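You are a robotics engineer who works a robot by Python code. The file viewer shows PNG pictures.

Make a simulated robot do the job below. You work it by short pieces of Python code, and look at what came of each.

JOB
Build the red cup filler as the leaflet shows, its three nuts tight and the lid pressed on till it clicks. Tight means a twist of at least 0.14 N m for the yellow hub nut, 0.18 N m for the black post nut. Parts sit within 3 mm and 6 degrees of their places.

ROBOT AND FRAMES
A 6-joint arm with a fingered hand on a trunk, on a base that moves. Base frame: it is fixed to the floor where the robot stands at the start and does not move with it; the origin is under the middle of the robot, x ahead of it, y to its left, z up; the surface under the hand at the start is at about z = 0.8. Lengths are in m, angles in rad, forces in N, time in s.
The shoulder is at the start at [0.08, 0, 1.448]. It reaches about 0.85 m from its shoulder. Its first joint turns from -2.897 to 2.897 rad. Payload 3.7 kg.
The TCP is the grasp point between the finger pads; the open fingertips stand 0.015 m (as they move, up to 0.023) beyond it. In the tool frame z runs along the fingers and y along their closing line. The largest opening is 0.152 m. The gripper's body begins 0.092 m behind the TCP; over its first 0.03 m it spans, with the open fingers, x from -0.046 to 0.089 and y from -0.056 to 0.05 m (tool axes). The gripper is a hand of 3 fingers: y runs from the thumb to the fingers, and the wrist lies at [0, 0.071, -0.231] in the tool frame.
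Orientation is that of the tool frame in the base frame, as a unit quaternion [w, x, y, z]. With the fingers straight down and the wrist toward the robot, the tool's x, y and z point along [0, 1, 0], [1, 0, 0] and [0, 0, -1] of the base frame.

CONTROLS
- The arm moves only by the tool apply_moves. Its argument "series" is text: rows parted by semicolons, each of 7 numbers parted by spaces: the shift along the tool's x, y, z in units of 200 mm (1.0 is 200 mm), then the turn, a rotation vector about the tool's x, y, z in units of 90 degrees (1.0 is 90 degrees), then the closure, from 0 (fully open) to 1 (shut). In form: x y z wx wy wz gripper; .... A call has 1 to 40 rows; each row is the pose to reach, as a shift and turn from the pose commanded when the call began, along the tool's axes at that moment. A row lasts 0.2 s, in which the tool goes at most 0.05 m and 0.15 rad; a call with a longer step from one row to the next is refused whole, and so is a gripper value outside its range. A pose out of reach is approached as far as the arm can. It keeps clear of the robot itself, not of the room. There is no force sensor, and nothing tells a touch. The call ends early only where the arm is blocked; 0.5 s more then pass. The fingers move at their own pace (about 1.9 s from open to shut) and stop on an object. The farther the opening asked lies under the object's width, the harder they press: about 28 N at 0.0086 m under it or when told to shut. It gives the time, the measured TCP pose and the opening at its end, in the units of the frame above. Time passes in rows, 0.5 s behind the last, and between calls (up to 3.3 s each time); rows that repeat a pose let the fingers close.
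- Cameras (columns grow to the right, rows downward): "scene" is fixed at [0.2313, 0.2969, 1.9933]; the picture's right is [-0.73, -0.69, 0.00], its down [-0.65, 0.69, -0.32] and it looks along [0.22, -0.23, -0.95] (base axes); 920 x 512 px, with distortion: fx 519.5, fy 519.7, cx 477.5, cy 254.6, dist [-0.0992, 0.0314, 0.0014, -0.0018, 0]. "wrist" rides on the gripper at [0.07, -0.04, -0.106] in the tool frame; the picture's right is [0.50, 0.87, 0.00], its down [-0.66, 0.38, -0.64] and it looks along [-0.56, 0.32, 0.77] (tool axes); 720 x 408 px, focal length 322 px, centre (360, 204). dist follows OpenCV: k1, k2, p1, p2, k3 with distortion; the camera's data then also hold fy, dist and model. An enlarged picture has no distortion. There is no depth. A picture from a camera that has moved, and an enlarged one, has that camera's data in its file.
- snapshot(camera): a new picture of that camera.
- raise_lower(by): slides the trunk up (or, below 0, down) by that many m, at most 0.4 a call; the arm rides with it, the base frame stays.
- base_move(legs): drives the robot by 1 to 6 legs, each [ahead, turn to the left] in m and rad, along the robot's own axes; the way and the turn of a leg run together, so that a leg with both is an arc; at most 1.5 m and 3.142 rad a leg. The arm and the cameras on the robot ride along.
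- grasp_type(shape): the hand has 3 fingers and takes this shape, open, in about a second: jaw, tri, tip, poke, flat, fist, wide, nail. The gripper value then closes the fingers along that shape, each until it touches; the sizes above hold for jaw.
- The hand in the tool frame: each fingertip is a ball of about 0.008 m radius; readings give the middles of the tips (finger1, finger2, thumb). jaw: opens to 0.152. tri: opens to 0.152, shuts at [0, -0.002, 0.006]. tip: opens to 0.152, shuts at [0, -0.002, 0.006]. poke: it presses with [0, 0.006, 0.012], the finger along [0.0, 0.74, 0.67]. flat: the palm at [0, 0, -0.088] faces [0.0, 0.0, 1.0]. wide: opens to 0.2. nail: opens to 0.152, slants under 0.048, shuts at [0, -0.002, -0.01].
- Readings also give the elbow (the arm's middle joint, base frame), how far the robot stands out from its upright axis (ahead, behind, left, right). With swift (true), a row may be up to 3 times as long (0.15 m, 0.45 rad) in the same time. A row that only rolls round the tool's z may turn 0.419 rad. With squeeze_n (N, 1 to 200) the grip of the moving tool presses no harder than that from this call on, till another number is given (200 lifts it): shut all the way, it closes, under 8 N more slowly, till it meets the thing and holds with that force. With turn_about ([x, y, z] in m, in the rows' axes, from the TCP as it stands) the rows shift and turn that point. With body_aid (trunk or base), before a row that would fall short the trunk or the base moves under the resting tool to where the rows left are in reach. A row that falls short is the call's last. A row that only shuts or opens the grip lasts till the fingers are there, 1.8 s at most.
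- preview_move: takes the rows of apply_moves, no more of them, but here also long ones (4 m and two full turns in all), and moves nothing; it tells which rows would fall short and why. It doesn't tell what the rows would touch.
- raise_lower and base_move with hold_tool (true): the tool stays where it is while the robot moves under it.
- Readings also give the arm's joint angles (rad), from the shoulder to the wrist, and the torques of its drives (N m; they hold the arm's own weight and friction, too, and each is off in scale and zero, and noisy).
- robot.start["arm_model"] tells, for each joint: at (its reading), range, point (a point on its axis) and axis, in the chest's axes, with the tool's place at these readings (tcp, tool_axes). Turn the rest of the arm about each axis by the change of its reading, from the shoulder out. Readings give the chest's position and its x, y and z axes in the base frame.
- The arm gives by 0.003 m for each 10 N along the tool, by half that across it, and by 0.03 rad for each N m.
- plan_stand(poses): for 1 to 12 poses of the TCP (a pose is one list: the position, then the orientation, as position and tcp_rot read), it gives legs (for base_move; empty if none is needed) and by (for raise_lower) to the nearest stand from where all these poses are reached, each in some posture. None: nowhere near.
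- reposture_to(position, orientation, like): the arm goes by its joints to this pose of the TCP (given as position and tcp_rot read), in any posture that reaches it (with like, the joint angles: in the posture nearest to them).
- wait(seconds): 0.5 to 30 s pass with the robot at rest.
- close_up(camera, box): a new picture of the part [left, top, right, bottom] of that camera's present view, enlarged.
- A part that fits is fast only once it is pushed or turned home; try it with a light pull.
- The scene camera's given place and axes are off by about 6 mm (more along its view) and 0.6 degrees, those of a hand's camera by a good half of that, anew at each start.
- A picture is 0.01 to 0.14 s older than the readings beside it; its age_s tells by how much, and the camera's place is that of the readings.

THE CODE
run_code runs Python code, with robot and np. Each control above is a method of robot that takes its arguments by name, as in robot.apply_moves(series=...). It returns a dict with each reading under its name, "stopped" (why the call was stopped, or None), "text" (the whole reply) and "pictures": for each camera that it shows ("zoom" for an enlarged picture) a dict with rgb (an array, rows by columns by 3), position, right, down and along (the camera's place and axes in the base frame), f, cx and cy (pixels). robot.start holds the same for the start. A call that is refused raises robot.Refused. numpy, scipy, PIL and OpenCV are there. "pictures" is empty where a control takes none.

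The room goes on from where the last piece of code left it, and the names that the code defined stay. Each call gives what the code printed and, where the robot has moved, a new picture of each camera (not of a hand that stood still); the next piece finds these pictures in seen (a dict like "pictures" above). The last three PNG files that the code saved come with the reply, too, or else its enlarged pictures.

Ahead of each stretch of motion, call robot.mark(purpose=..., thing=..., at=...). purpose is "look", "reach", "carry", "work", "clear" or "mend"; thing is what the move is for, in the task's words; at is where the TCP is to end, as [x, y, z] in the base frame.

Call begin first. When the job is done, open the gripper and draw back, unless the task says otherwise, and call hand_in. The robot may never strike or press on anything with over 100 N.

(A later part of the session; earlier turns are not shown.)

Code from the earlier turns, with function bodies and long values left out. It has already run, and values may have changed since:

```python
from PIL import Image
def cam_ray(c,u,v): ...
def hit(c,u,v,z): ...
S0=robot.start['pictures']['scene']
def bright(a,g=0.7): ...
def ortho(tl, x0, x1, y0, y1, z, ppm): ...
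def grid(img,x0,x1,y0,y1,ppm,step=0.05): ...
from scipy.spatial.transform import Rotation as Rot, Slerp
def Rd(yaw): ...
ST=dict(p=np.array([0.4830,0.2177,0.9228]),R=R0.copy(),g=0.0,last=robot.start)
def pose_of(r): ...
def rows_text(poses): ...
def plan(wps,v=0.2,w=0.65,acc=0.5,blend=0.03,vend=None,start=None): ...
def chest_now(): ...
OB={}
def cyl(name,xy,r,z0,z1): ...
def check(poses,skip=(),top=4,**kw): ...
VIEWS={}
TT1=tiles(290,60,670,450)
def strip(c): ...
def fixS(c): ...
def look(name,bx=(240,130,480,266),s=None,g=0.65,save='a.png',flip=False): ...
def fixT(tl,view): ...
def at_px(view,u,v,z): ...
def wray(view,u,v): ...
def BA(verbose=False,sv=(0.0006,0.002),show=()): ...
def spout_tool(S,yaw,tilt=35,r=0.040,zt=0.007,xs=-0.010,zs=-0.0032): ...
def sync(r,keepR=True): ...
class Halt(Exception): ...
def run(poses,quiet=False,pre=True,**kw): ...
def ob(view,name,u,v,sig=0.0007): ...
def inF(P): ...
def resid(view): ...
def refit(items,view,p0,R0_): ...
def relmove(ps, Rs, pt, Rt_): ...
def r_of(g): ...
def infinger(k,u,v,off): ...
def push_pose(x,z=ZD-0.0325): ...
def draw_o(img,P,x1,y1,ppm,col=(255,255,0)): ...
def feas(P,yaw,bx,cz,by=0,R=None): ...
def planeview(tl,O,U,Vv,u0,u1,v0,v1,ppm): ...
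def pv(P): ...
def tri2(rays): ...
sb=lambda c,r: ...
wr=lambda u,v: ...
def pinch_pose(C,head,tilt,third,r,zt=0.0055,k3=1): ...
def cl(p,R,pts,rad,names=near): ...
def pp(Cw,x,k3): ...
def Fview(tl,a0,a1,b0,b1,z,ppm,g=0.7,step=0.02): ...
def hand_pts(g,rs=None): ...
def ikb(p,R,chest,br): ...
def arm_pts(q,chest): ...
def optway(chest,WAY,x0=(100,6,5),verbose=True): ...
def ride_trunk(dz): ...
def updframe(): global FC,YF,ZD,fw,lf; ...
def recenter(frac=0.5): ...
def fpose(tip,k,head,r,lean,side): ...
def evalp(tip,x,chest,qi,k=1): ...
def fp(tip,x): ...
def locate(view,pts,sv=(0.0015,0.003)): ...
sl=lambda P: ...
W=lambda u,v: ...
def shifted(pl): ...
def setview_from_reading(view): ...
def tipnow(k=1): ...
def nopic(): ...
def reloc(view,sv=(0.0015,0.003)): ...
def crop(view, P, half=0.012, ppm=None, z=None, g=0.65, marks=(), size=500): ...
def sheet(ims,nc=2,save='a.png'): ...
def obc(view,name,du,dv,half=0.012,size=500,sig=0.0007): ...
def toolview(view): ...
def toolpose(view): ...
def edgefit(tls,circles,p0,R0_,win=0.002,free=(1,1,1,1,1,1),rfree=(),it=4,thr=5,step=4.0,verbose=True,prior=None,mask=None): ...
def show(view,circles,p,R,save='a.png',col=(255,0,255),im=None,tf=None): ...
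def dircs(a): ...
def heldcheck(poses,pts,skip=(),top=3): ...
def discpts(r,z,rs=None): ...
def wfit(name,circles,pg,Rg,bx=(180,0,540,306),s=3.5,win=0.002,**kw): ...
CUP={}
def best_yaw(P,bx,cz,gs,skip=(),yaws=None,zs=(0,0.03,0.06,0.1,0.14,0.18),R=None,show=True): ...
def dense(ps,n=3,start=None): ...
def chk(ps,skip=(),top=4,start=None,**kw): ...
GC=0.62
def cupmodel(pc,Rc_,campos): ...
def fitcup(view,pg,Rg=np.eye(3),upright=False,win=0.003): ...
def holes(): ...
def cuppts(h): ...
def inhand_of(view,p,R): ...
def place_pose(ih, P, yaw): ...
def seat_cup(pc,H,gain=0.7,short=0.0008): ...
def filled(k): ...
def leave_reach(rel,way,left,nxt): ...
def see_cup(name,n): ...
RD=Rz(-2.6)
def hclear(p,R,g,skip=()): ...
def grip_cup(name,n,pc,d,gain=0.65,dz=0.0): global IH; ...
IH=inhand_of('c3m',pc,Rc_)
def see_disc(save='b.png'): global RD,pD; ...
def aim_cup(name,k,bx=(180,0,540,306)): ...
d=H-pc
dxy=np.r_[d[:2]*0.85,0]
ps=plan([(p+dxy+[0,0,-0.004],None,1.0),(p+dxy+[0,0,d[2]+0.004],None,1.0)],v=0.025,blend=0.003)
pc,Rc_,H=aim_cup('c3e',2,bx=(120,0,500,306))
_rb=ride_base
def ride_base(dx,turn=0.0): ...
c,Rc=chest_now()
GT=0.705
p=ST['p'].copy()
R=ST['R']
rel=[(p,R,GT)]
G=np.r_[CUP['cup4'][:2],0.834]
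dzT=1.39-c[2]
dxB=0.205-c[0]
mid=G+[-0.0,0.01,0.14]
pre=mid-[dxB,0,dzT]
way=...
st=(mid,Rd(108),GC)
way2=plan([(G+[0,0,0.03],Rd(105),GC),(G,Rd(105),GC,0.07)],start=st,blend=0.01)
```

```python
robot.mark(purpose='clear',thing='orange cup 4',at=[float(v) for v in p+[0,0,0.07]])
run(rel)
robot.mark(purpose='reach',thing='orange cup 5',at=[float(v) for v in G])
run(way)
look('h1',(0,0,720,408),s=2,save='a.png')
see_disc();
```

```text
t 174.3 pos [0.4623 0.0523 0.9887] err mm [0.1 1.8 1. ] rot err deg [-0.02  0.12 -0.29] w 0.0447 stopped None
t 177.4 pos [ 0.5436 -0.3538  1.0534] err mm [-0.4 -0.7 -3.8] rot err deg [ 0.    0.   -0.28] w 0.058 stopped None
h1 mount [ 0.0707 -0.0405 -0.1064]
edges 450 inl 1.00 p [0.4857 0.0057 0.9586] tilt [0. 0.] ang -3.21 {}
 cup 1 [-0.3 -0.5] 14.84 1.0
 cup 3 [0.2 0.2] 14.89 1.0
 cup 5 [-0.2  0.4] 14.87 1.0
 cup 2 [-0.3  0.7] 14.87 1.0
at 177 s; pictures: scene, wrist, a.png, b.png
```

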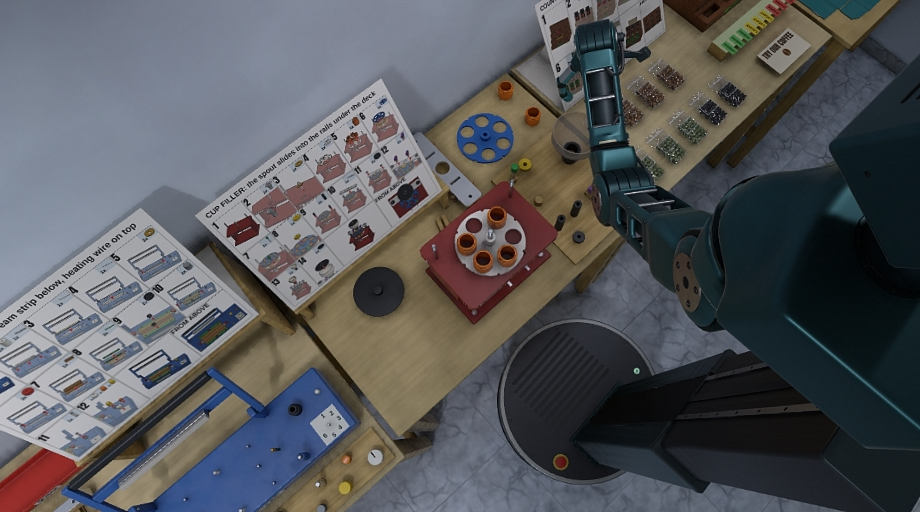

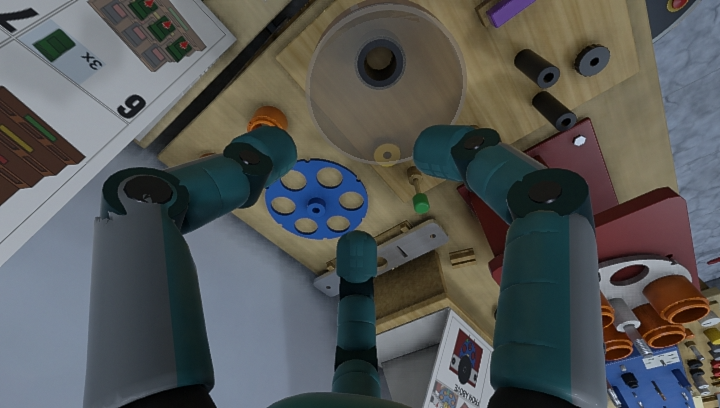

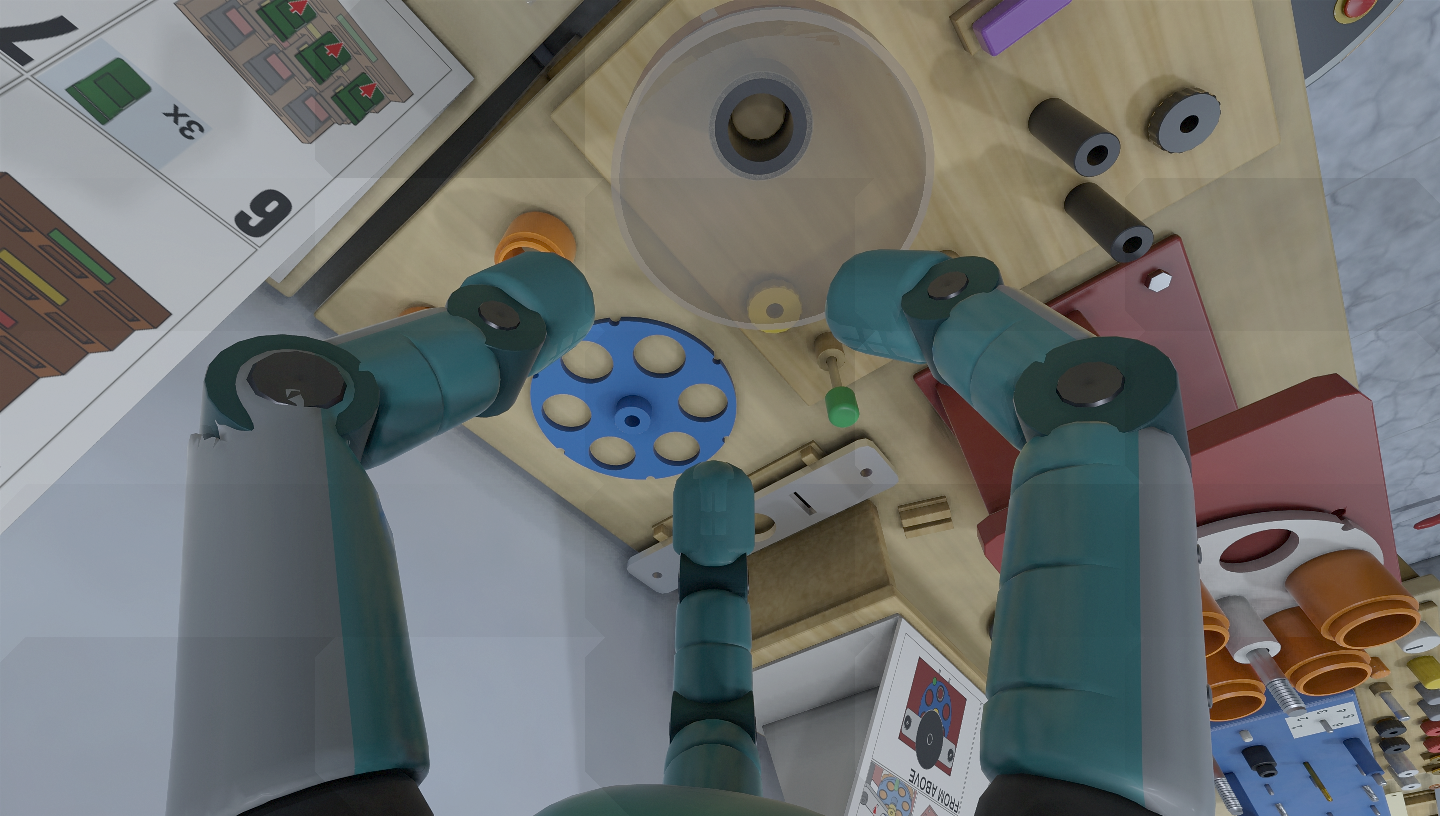

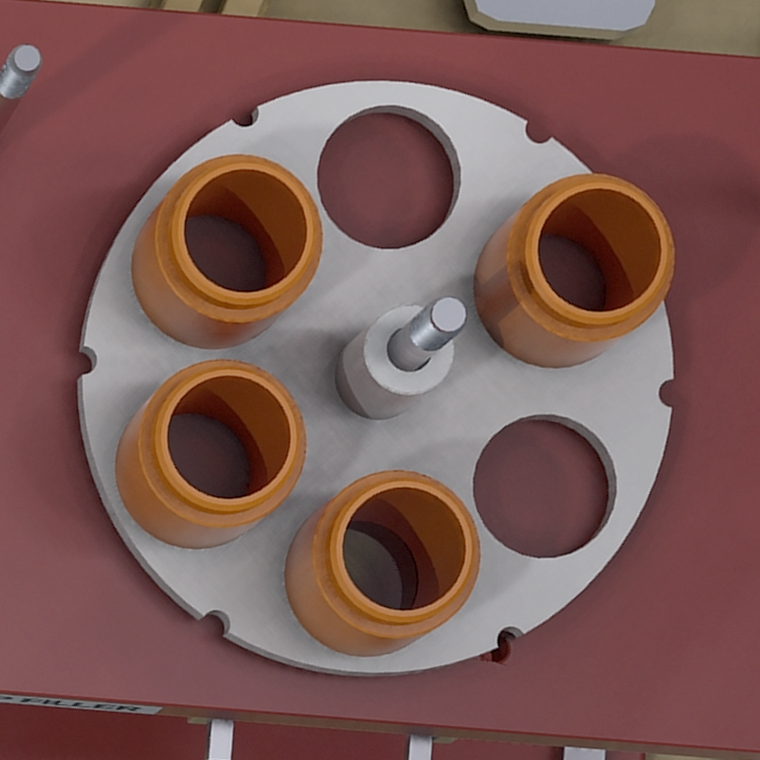

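```python
S1=fixS(strip(S0))
im=bright(robot.close_up(camera='scene',box=[470,0,670,180])['pictures']['zoom']['rgb'],0.7); print(im.shape)
Z=robot.close_up(camera='scene',box=[490,0,630,130])['pictures']['zoom']; Image.fromarray(bright(Z['rgb'],0.7)).save('a.png'); print(Z['rgb'].shape)
tlh=fixT(VIEWS['h1']['tl'],'h1')
# hopper rim from the wrist picture and the untouched scene picture
ims=[]
for z in (0.93,0.95):
    ims.append(grid(bright(ortho(tlh,0.45,0.61,-0.42,-0.26,z,3000),0.7),0.45,0.61,-0.42,-0.26,3000,0.02)); ims.append(grid(bright(ortho(fixT(TT1,'S'),0.45,0.61,-0.42,-0.26,z,3000),0.7),0.45,0.61,-0.42,-0.26,3000,0.02))
sheet(ims,save='b.png')
```

```text
(511, 920, 3)
(511, 920, 3)
at 177 s; pictures: a.png, b.png
```

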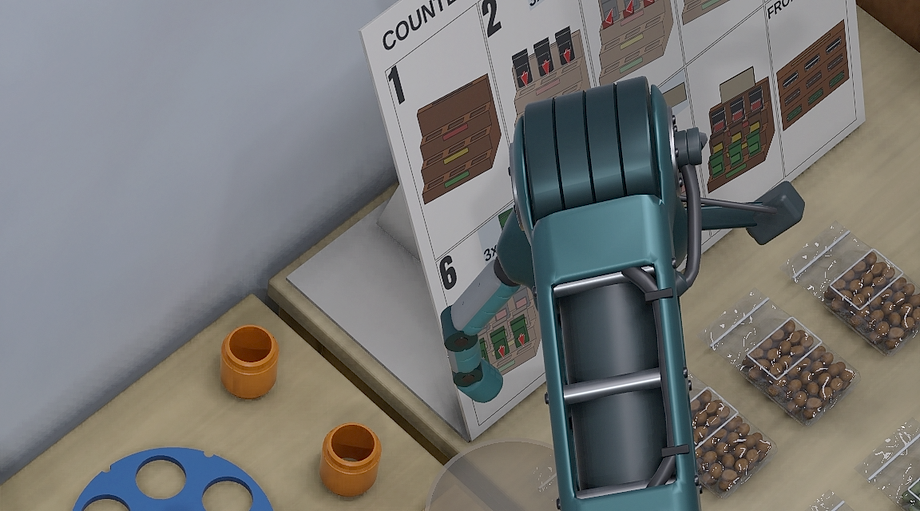

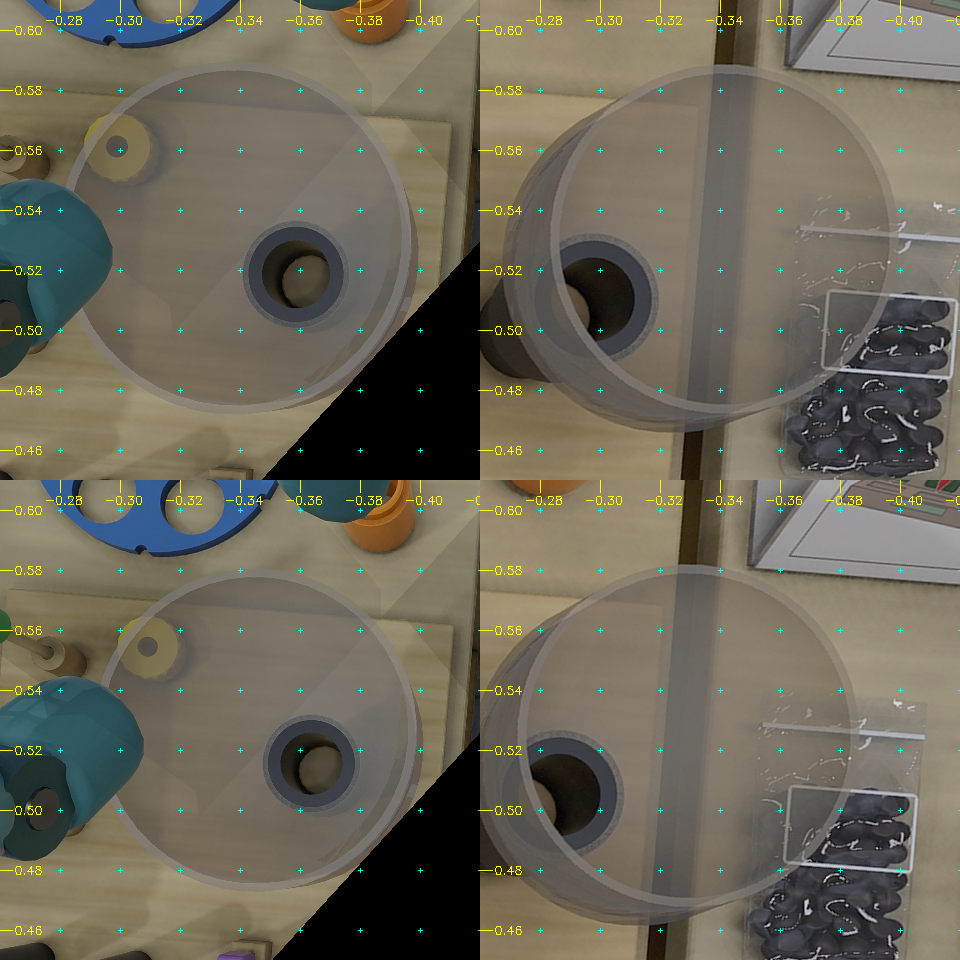

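```python
cz_=fixS(strip(Z))
def zray(u,v): return cz_,cam_ray(cz_,u,v)
B,e=tri2([zray(468,441),wray('h1',472,78)]); print('corner',B,e)
# top corner: on the plane spanned by the wrist rays of that edge
c1,d1=wray('h1',472,78); _,d2=wray('h1',0,535); n=np.cross(d1,d2); c0,d0=zray(359,31); t=((c1['position']-c0['position'])@n)/(d0@n); Tp=c0['position']+t*d0; print('top',Tp)
B2=hit(cz_,865,120,B[2]); print('right',B2)
K,e=tri2([zray(252,295),wray('h1',317,318)]); print('table corner',K,e,inF(K))
print('wall pts',hit(cz_,0,482,0.8), at_px('h1',500,455,0.8))
u=(B2-B)/np.linalg.norm(B2-B); v=Tp-B; L=np.linalg.norm(v); v/=L; w=np.cross(u,v); Rb=np.stack([u,v,w],1)
OB['leaf2']=('b',(B+Tp)/2+u*0.15,np.array([0.15,L/2,0.003]),Rot.from_matrix(Rb).as_matrix())
cyl('hopper',(0.5297,-0.3398),0.058,0.89,0.934); cyl('hneck',(0.5297,-0.3398),0.025,0.81,0.89)
for n,bx,cz in (('cup4',0.205,1.39),('cup5',0.24,1.32),('cup5',0.255,1.34)):
    o=best_yaw(np.r_[CUP[n][:2],0.834],bx,cz,(0.62,),skip=(n,'table','tray')+(('cup4',) if n=='cup5' else ()),zs=(0,0.05,0.1,0.15),yaws=np.arange(80,136,5),show=False)
    print(n,bx,cz,' | '.join('%d %.0f %s %.2f'%(y,d*1000,n_,m) for y,d,n_,m in o))
nopic()
```

```text
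corner [ 0.6329 -0.4442  0.7979] [0.1122 0.1122]
top [ 0.7798 -0.4547  1.0623]
right [ 0.5981 -0.8666  0.7979]
table corner [ 0.8297 -0.4303  0.7999] [0.5421 0.5421] [ 376.81 -407.43 -149.71]
wall pts [ 0.8521 -0.1905  0.8   ] [ 0.846  -0.2759  0.8   ]
cup4 0.205 1.39 80 13 hopper:cam 0.41 | 85 12 leaf2:f2.2 0.44 | 90 11 leaf2:f2.2 0.48 | 95 11 leaf2:f2.2 0.51 | 100 13 leaf2:f2.2 0.52 | 105 15 leaf2:f2.2 0.43 | 110 17 hopper:f0.2 0.35 | 115 17 hopper:f0.2 0.26 | 120 18 hopper:f0.2 0.17 | 125 20 hopper:f0.2 0.08
cup5 0.24 1.32 95 4 wall:f1.2 0.37 | 100 -0 leaf2:cam 0.49 | 105 -7 leaf2:cam 0.49 | 110 -12 leaf2:cam 0.40 | 115 -12 leaf2:cam 0.32 | 120 -10 leaf2:cam 0.23 | 125 -17 leaf2:cam 0.14 | 130 -17 leaf2:cam 0.05
cup5 0.255 1.34 95 4 wall:f1.2 0.45 | 100 -0 leaf2:cam 0.54 | 105 -7 leaf2:cam 0.48 | 110 -12 leaf2:cam 0.39 | 115 -12 leaf2:cam 0.31 | 120 -10 leaf2:cam 0.22 | 125 -17 leaf2:cam 0.13 | 130 -17 leaf2:cam 0.04
at 177 s; pictures: x.png
```

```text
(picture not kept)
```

```python
ride_base(dxB); ride_trunk(dzT)
G=np.r_[CUP['cup4'][:2],0.8345]; e=pose_of(ST['last'])[0]-ST['p']; print(e)
G=G-0.6*np.r_[e[:2],0]
way2=plan([(G+[0,0.002,0.04],Rd(108),GC),(G,Rd(108),GC,0.07)],blend=0.01)
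chk(way2,top=6)
look('c4o',(0,0,720,408),s=2,save='b.png')
pc,_=fitcup('c4o',np.r_[CUP['cup4'][:2],0.7993],upright=True,win=0.005); print(pc-CUP['cup4'])
```

```text
t 179.3 pos [ 0.6778 -0.353   1.0544] err mm [-1.3 -1.2 -3.2] rot err deg [-0.02  0.1  -0.17] w 0.058 stopped None
chest [0.2081 0.0016 1.4737] [0.2075, 0.0033, 0.002]
t 180.9 pos [ 0.6767 -0.3531  0.9724] err mm [-2.  -1.  -2.4] rot err deg [-0.02  0.1  -0.17] w 0.058 stopped None
chest [0.2067 0.0012 1.3906]
[-0.002  -0.001  -0.0024]
rows 24 ik err 0.0000 margin 0.41 end q [ 0.68  0.58  0.9  -0.46 -0.92 -2.39] max dq 0.04
clear: cup4 7mm(f0.0,row 23), leaf2 17mm(f2.2,row 19), hopper 18mm(f0.2,row 14), table 22mm(f0.0,row 23), tray 22mm(f0.0,row 23), bdisc 27mm(f1.0,row 23)
c4o mount [ 0.0705 -0.0406 -0.1042]
edges 90 inl 1.00 p [ 0.6764 -0.363   0.7992] tilt [0. 0.] ang 0.00 {}
[ 0.0003  0.0001 -0.0396]
at 181 s; pictures: scene, wrist, b.png
```

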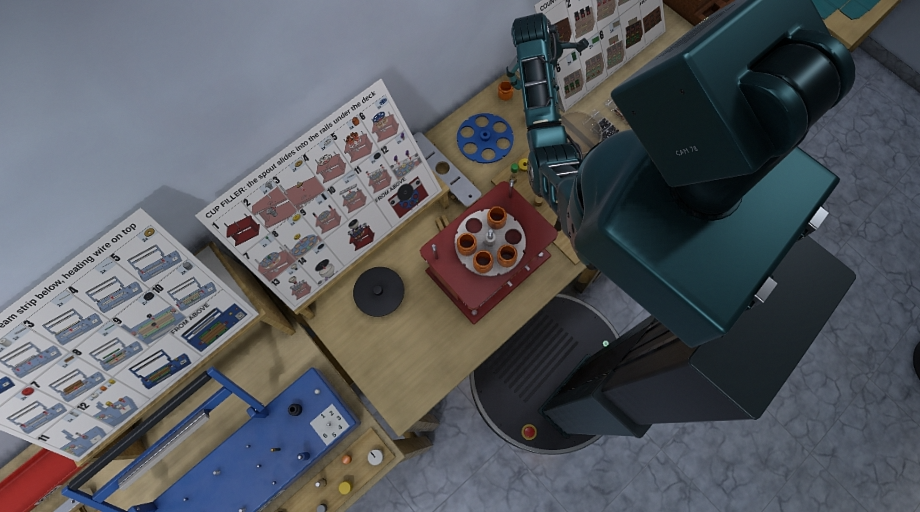

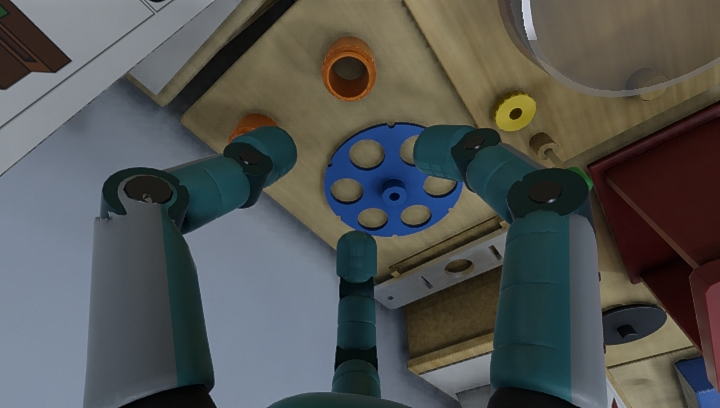

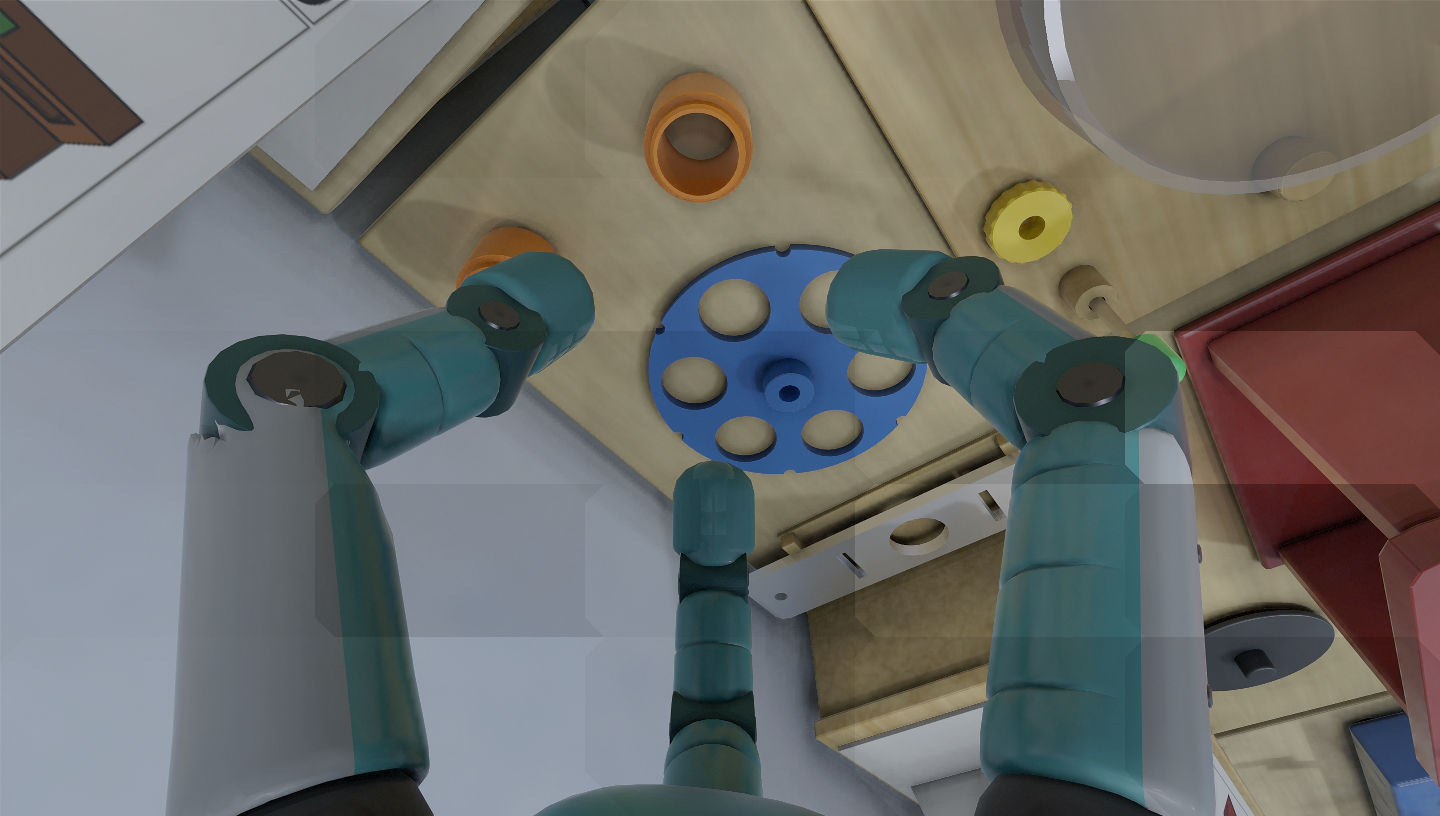

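```python
run(way2)
pc,d=see_cup('c4a','cup4')
look('c4w',(0,0,720,408),s=2,save='b.png');
```

```text
t 182.8 pos [ 0.6746 -0.3625  0.8298] err mm [-2.6  0.  -4.7] rot err deg [ 0.21  0.15 -0.17] w 0.0579 stopped None
c4a mount [ 0.0698 -0.0398 -0.1053]
edges 90 inl 1.00 p [ 0.6761 -0.363   0.7995] tilt [0. 0.] ang 0.00 {}
cup-tips mm [  1.   -1.1 -24.2]
c4w mount [ 0.0698 -0.0398 -0.1053]
at 183 s; pictures: scene, wrist, a.png, b.png
```

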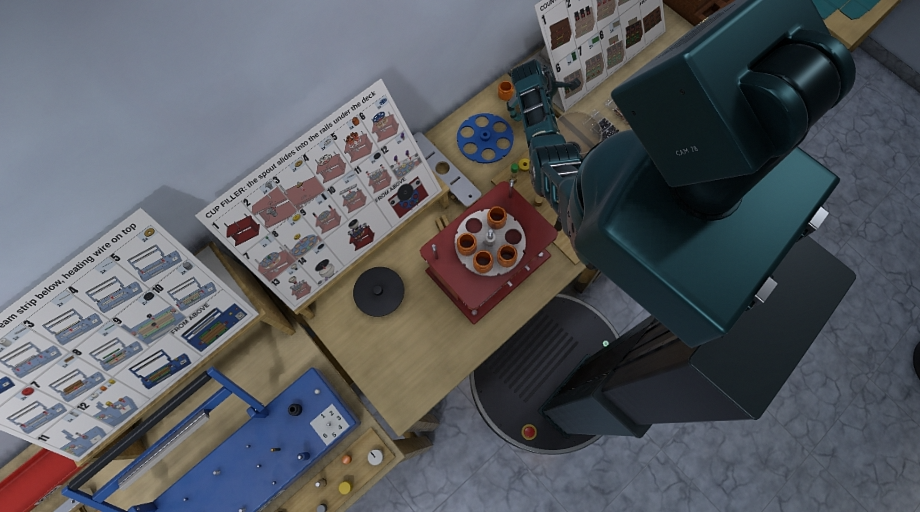

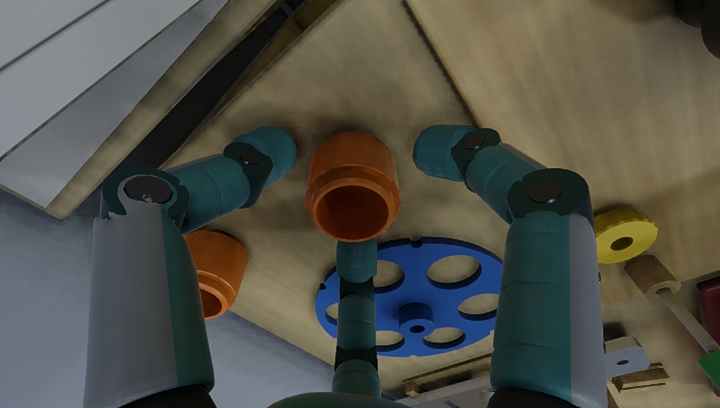

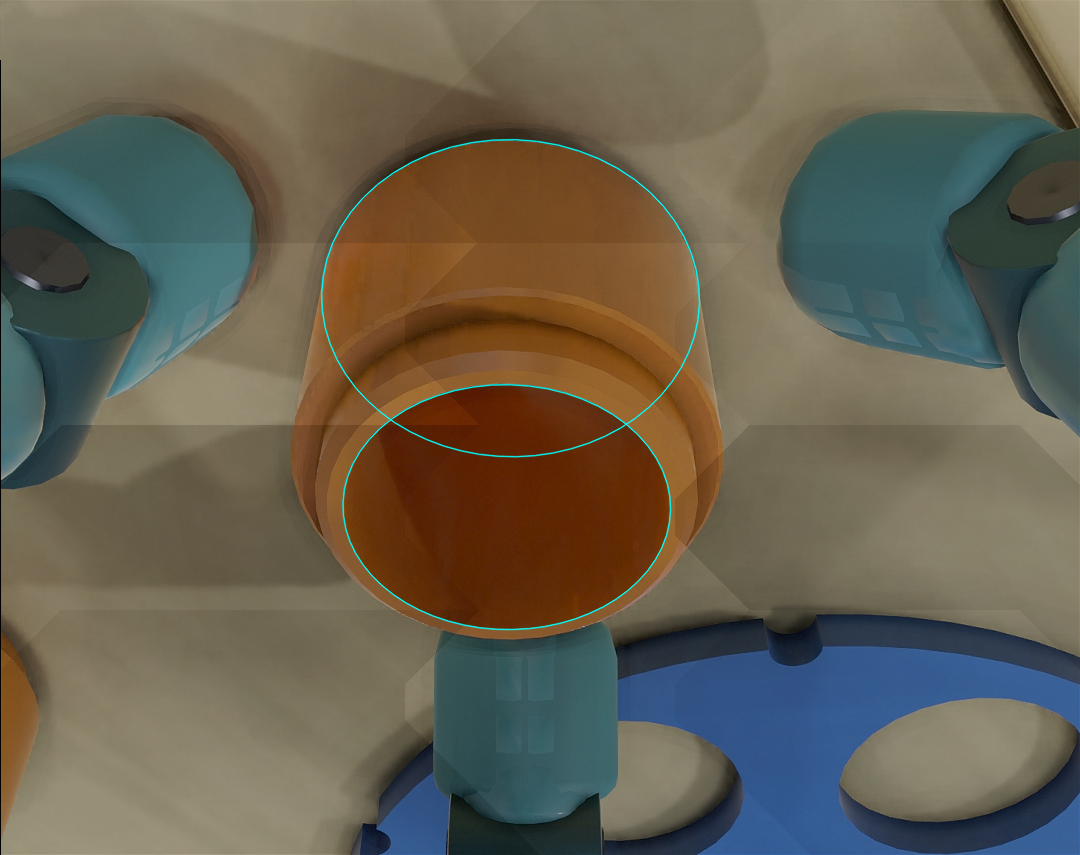

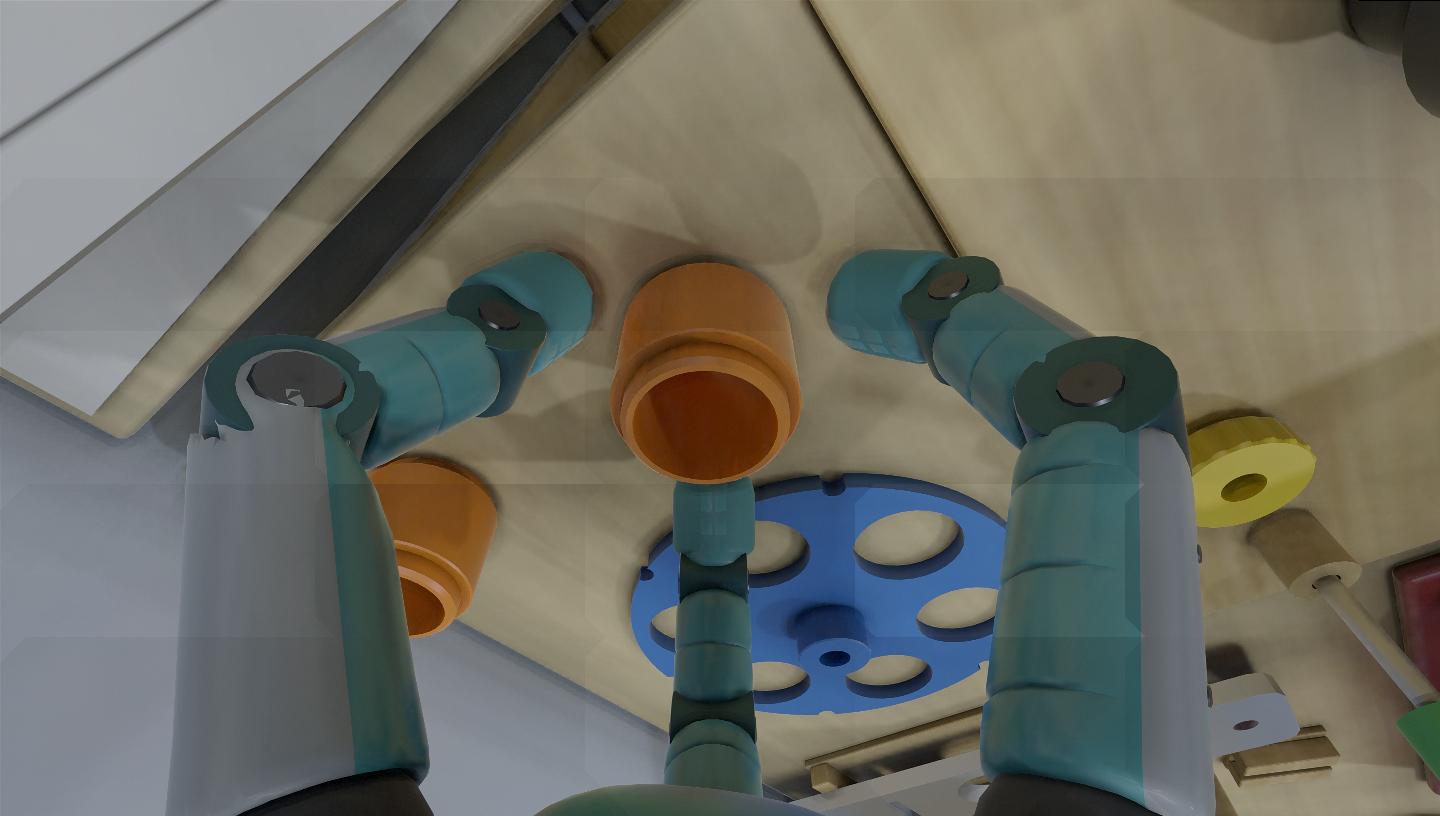

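```python
grip_cup('c4b','cup4',pc,d,dz=0.004)
p=ST['p'].copy()
ps=plan([(p+[0,0.002,0.04],None,1.0,0.15),(p+[0.0,0.025,0.10],Rd(110),1.0),(p+[-0.005,0.07,0.15],Rd(115),1.0)],v=0.2,blend=0.02)
chk([(a,b,0.735) for a,b,_ in ps],skip=('table','tray'),top=4,start=(p,ST['R'],0.735)); heldcheck(ps,cuppts(IH[0][2]),skip=('table',),top=3)
```

```text
t 184.2 pos [ 0.6763 -0.3634  0.835 ] err mm [-1.6 -0.2 -3.5] rot err deg [ 0.1   0.13 -0.17] w 0.0379 stopped None
[[0.0223, 0.0134, 0.0044], [-0.0226, 0.0135, 0.0057], [-0.0003, -0.0272, 0.0065]]
c4b mount [ 0.0704 -0.0392 -0.1049]
edges 131 inl 1.00 p [ 0.6764 -0.3634  0.84  ] tilt [ 0.05 -0.15] ang 0.00 {}
in hand [ 0.2 -0.9 34.6] [ 0.  -0.2]
rows 21 ik err 0.0000 margin 0.32 end q [ 0.58  0.47  1.68 -0.35 -1.54 -2.68] max dq 0.06
clear: leaf2 20mm(f2.2,row 1), hopper 23mm(f0.2,row 6), bdisc 39mm(f1.0,row 0), postR 55mm(forearm,row 1)
held: tray 41mm(row 0), bdisc 41mm(row 0), leaf2 64mm(row 0)
at 184 s; pictures: scene, wrist, a.png
```

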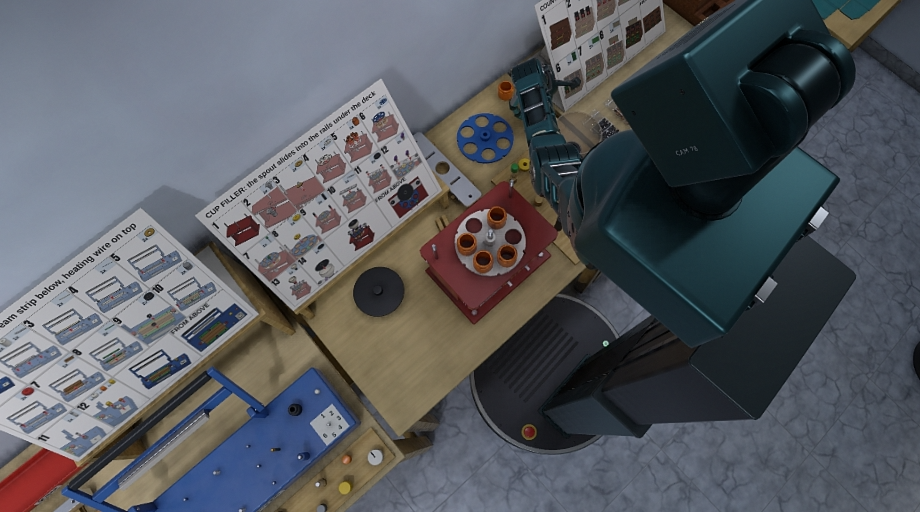

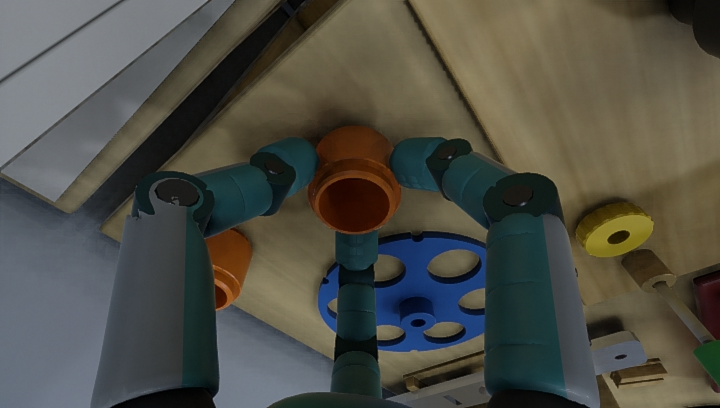

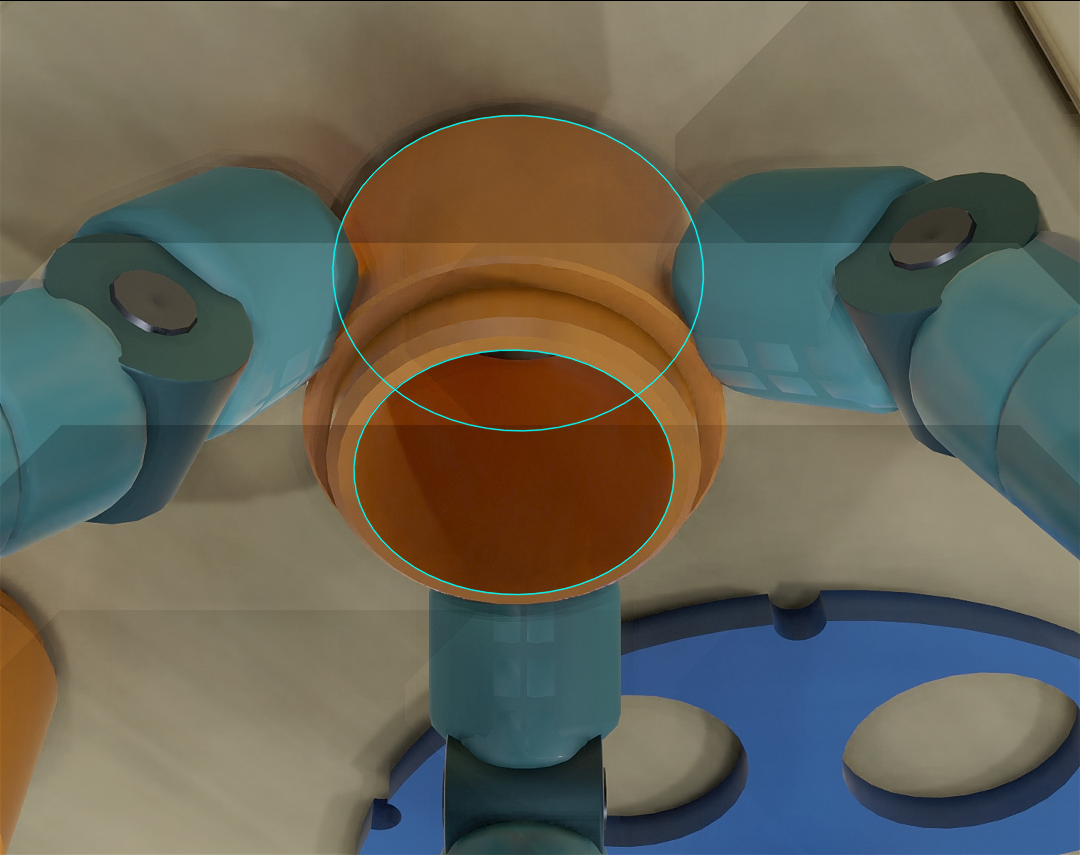

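```python
H=holes()[0]
robot.mark(purpose='carry',thing='orange cup 5',at=[float(v) for v in H+[0,0,0.029]])
run(ps); ride_trunk(0.083); ride_base(-0.075)
look('c4m',(240,100,480,290),s=4.5,save=None); pt,Rt_=toolpose('c4m'); pc,Rc_=fitcup('c4m',pt+Rt_@IH[0],Rt_@IH[1]); IH=inhand_of('c4m',pc,Rc_); print('in hand',(IH[0]*1000).round(1),np.degrees(IH[1][:2,2]).round(1))
ang=np.degrees(np.arctan2(RD[1,0],RD[0,0]))
e=pose_of(ST['last'])[0]-ST['p']; print(e); ST['p']=ST['p']+0.6*e
pp_,Rp=place_pose(IH,H+[0,0,0.012],ang+141.5); p=ST['p'].copy()
ps=plan([(np.array([0.555,-0.10,1.075]),Rd(130),1.0),(pp_+[0,0,0.062],Rp,1.0),(pp_,Rp,1.0,0.1)],v=0.22,blend=0.02)
chk([(a,b,0.735) for a,b,_ in ps],top=6,start=(p,ST['R'],0.735)); heldcheck(ps,cuppts(IH[0][2]),top=4); print(robot.preview_move(series=rows_text(ps))['text'][:100])
```

```text
t 186.0 pos [ 0.6693 -0.2947  0.9851] err mm [-3.6 -1.5 -3.4] rot err deg [-0.25  0.06 -0.18] w 0.0379 stopped None
t 187.6 pos [ 0.6705 -0.2945  1.0674] err mm [-2.4 -1.3 -2.8] rot err deg [-0.02  0.11 -0.29] w 0.0379 stopped None
chest [ 0.2076 -0.0004  1.4723]
t 189.1 pos [ 0.5904 -0.2938  1.0694] err mm [-2.1 -1.7 -3.5] rot err deg [-0.09  0.11 -0.3 ] w 0.0379 stopped None
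chest [0.1255 0.0007 1.473 ] [0.1302, 0.0021, 0.002]
c4m mount [ 0.0719 -0.0399 -0.1058]
edges 126 inl 0.99 p [ 0.5896 -0.295   1.0755] tilt [ 0.2  -0.31] ang 6.81 {}
in hand [ 0.1 -0.8 34.6] [-0.2 -0.5]
[-0.0022 -0.0015 -0.0032]
rows 39 ik err 0.0000 margin 0.19 end q [-0.18 -0.    2.1  -0.54 -1.61 -2.39] max dq 0.04
clear: postC 2mm(f0.1,row 38), ct1 8mm(f1.0,row 38), c1 10mm(f1.0,row 38), ct5 10mm(f0.0,row 38), c5 11mm(f0.0,row 38), whub 11mm(f0.0,row 38)
held: c1 8mm(row 11), c5 9mm(row 11), ct1 11mm(row 12), wdisc 12mm(row 12)
every row is in reach
fingertips at the last pose, as now bent (base frame): [[0.514, -0.005, 0.997]
at 189 s; pictures: scene, wrist, 1417_zoom.png, 1418_zoom.png, 1419_zoom.png
```

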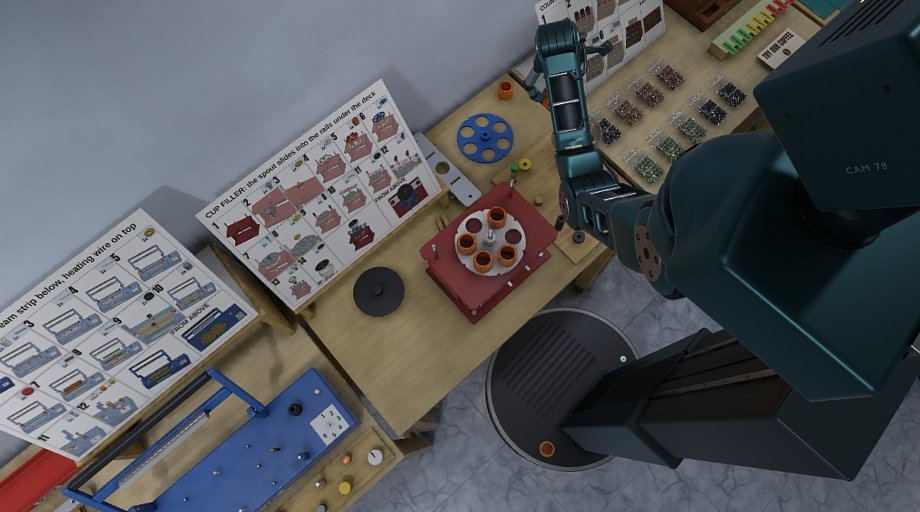

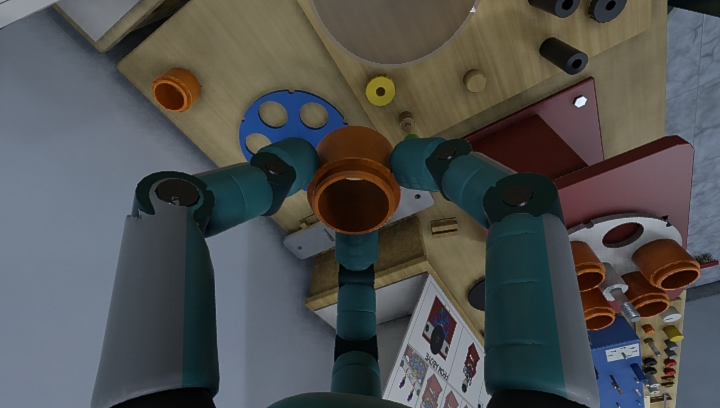

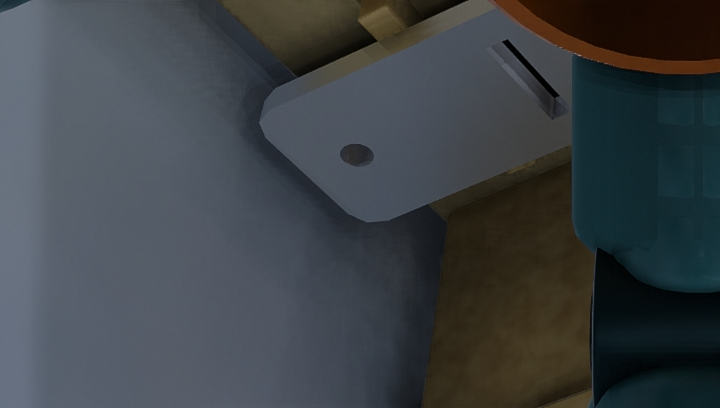

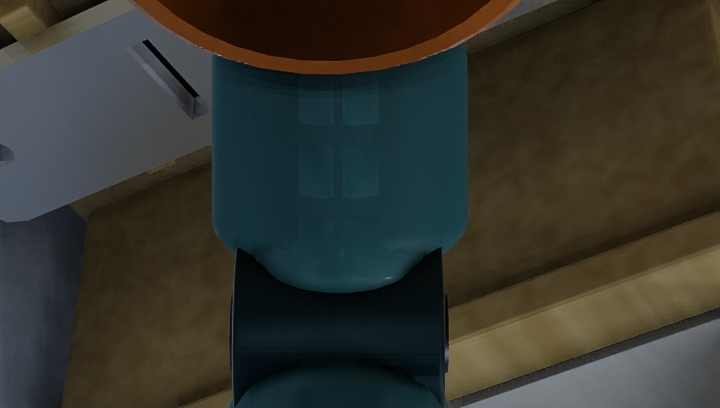

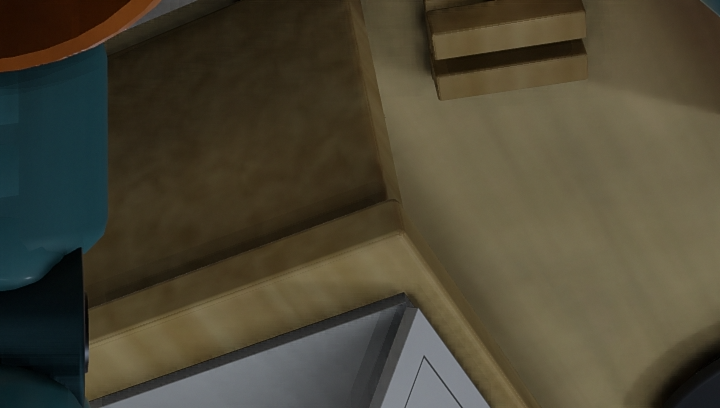

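```python
pp_,Rp=place_pose(IH,H+[0,0,0.020],ang+142.5); p=ST['p'].copy()
ps=plan([(np.array([0.555,-0.10,1.075]),Rd(130),1.0),(pp_+[0,0,0.055],Rp,1.0),(pp_,Rp,1.0,0.1)],v=0.22,blend=0.02)
chk([(a,b,0.735) for a,b,_ in ps],top=4,start=(p,ST['R'],0.735))
run(ps)
pc,Rc_,H=aim_cup('c4c',0,bx=(220,30,600,336))
```

```text
rows 36 ik err 0.0000 margin 0.19 end q [-0.18  0.01  2.13 -0.53 -1.63 -2.42] max dq 0.04
clear: postC 4mm(f0.1,row 35), ct1 13mm(f1.0,row 35), ct5 14mm(f0.0,row 35), c1 16mm(f1.0,row 35)
t 192.0 pos [0.5384 0.0028 1.0105] err mm [ 3.7 -0.9 -2.7] rot err deg [-0.25  0.32 -0.01] w 0.0376 stopped None
c4c mount [ 0.0693 -0.0396 -0.1042]
edges 130 inl 0.98 p [0.5396 0.0036 1.0148] tilt [-0.2  -0.01] ang 31.38 {}
edges 432 inl 0.92 p [0.4854 0.007  0.9576] tilt [0. 0.] ang -3.27 {}
cup bottom - hole mm [ 4.4 -0.6 17.3] cup tilt [-0.2 -0. ] view off [-0.2  1.3 -1. ]
at 192 s; pictures: scene, wrist, a.png
```

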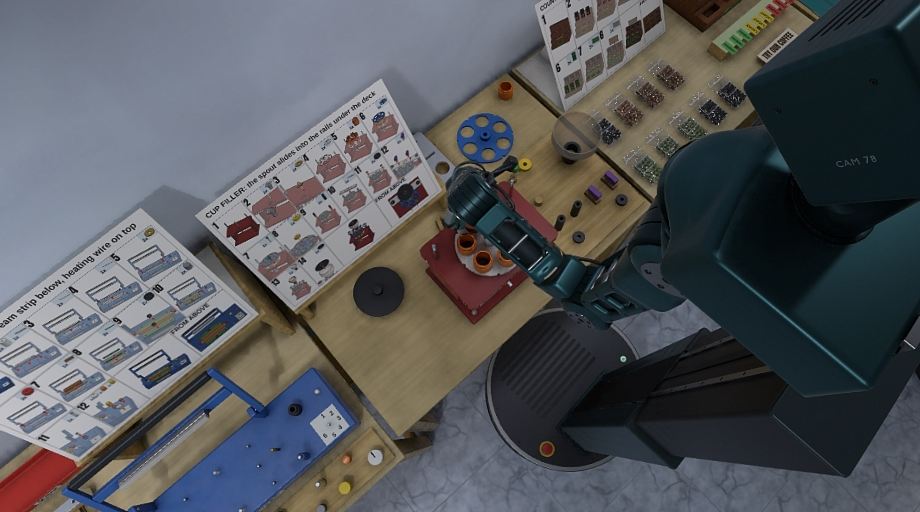

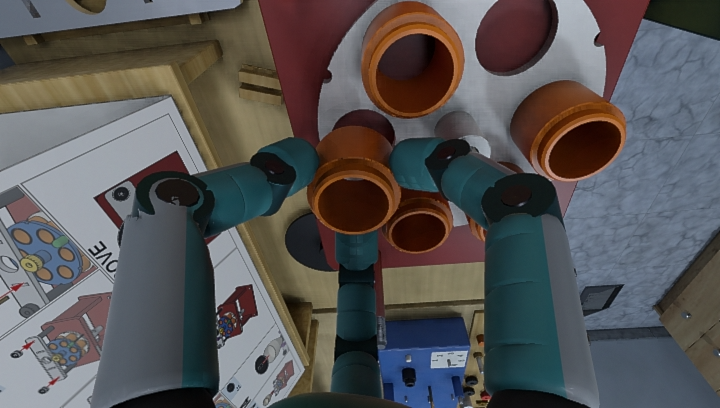

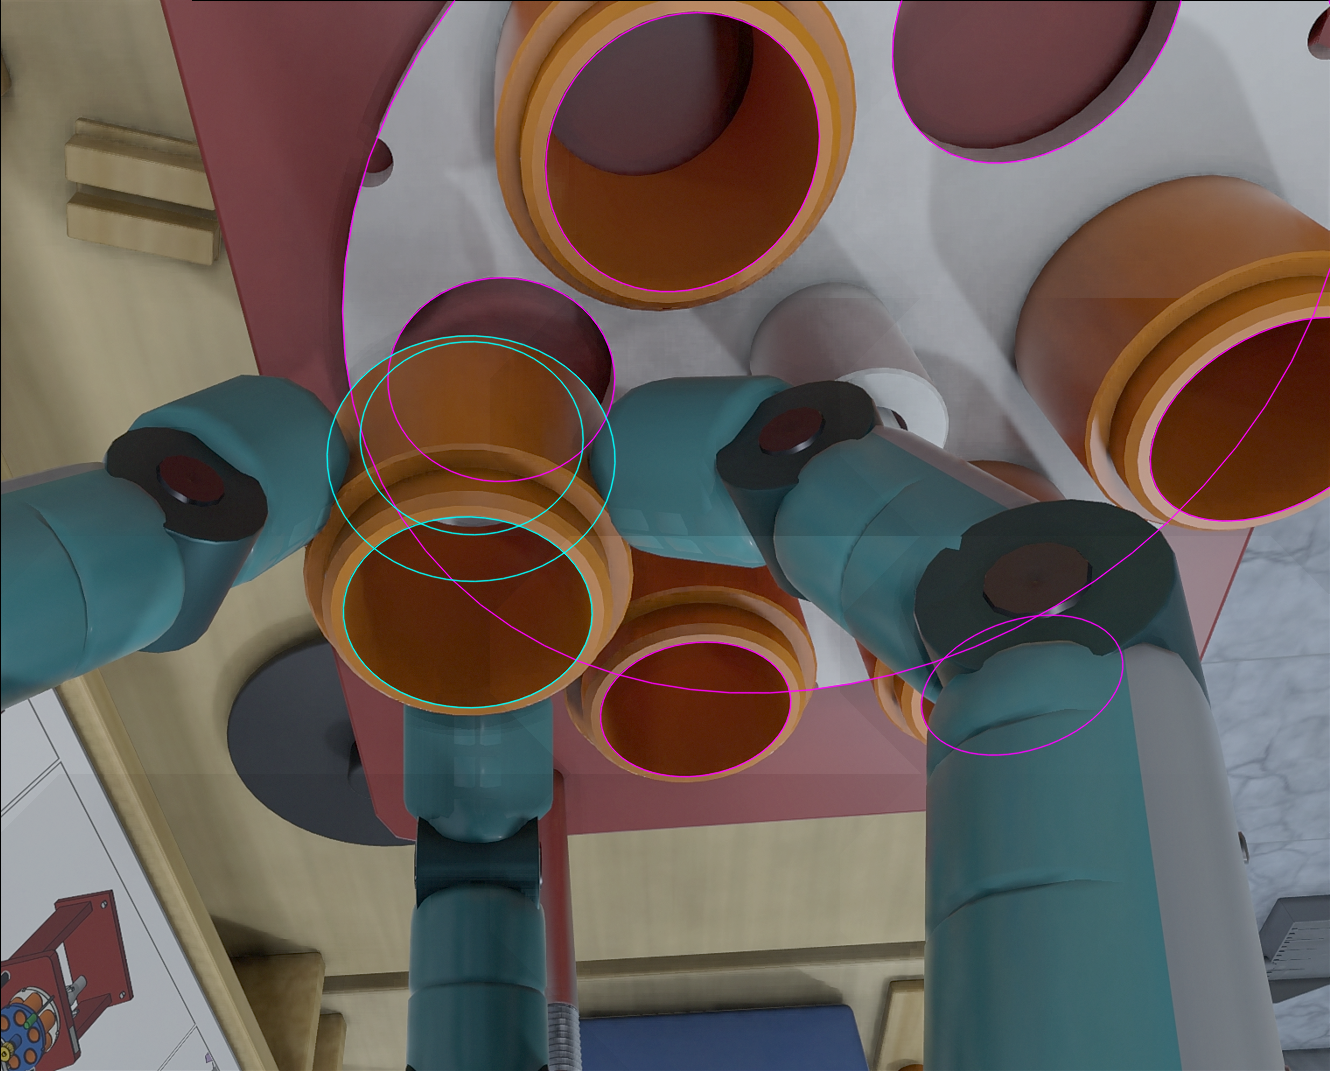

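```python
d=H-pc; p=ST['p'].copy(); dxy=np.r_[d[:2]*[0.9,0.4],0]
ps=plan([(p+dxy+[0,0,-0.005],None,1.0),(p+dxy+[0,0,d[2]+0.004],None,1.0)],v=0.025,blend=0.003); r=run(ps)
pc,Rc_,H=aim_cup('c4d',0,bx=(220,30,600,336))
```

```text
t 192.9 pos [0.535  0.0046 0.9962] err mm [ 4.2  0.7 -3.7] rot err deg [-0.25  0.32 -0.01] w 0.0376 stopped None
c4d mount [ 0.0715 -0.0406 -0.1066]
edges 131 inl 0.98 p [0.5357 0.0031 1.0031] tilt [-0.26 -0.07] ang 31.33 {}
edges 410 inl 0.94 p [0.4866 0.0055 0.9589] tilt [0. 0.] ang -3.27 {}
cup bottom - hole mm [-0.6  0.5  4.2] cup tilt [-0.3 -0.1] view off [ 0.9 -0.2  0.3]
at 193 s; pictures: scene, wrist, a.png
```

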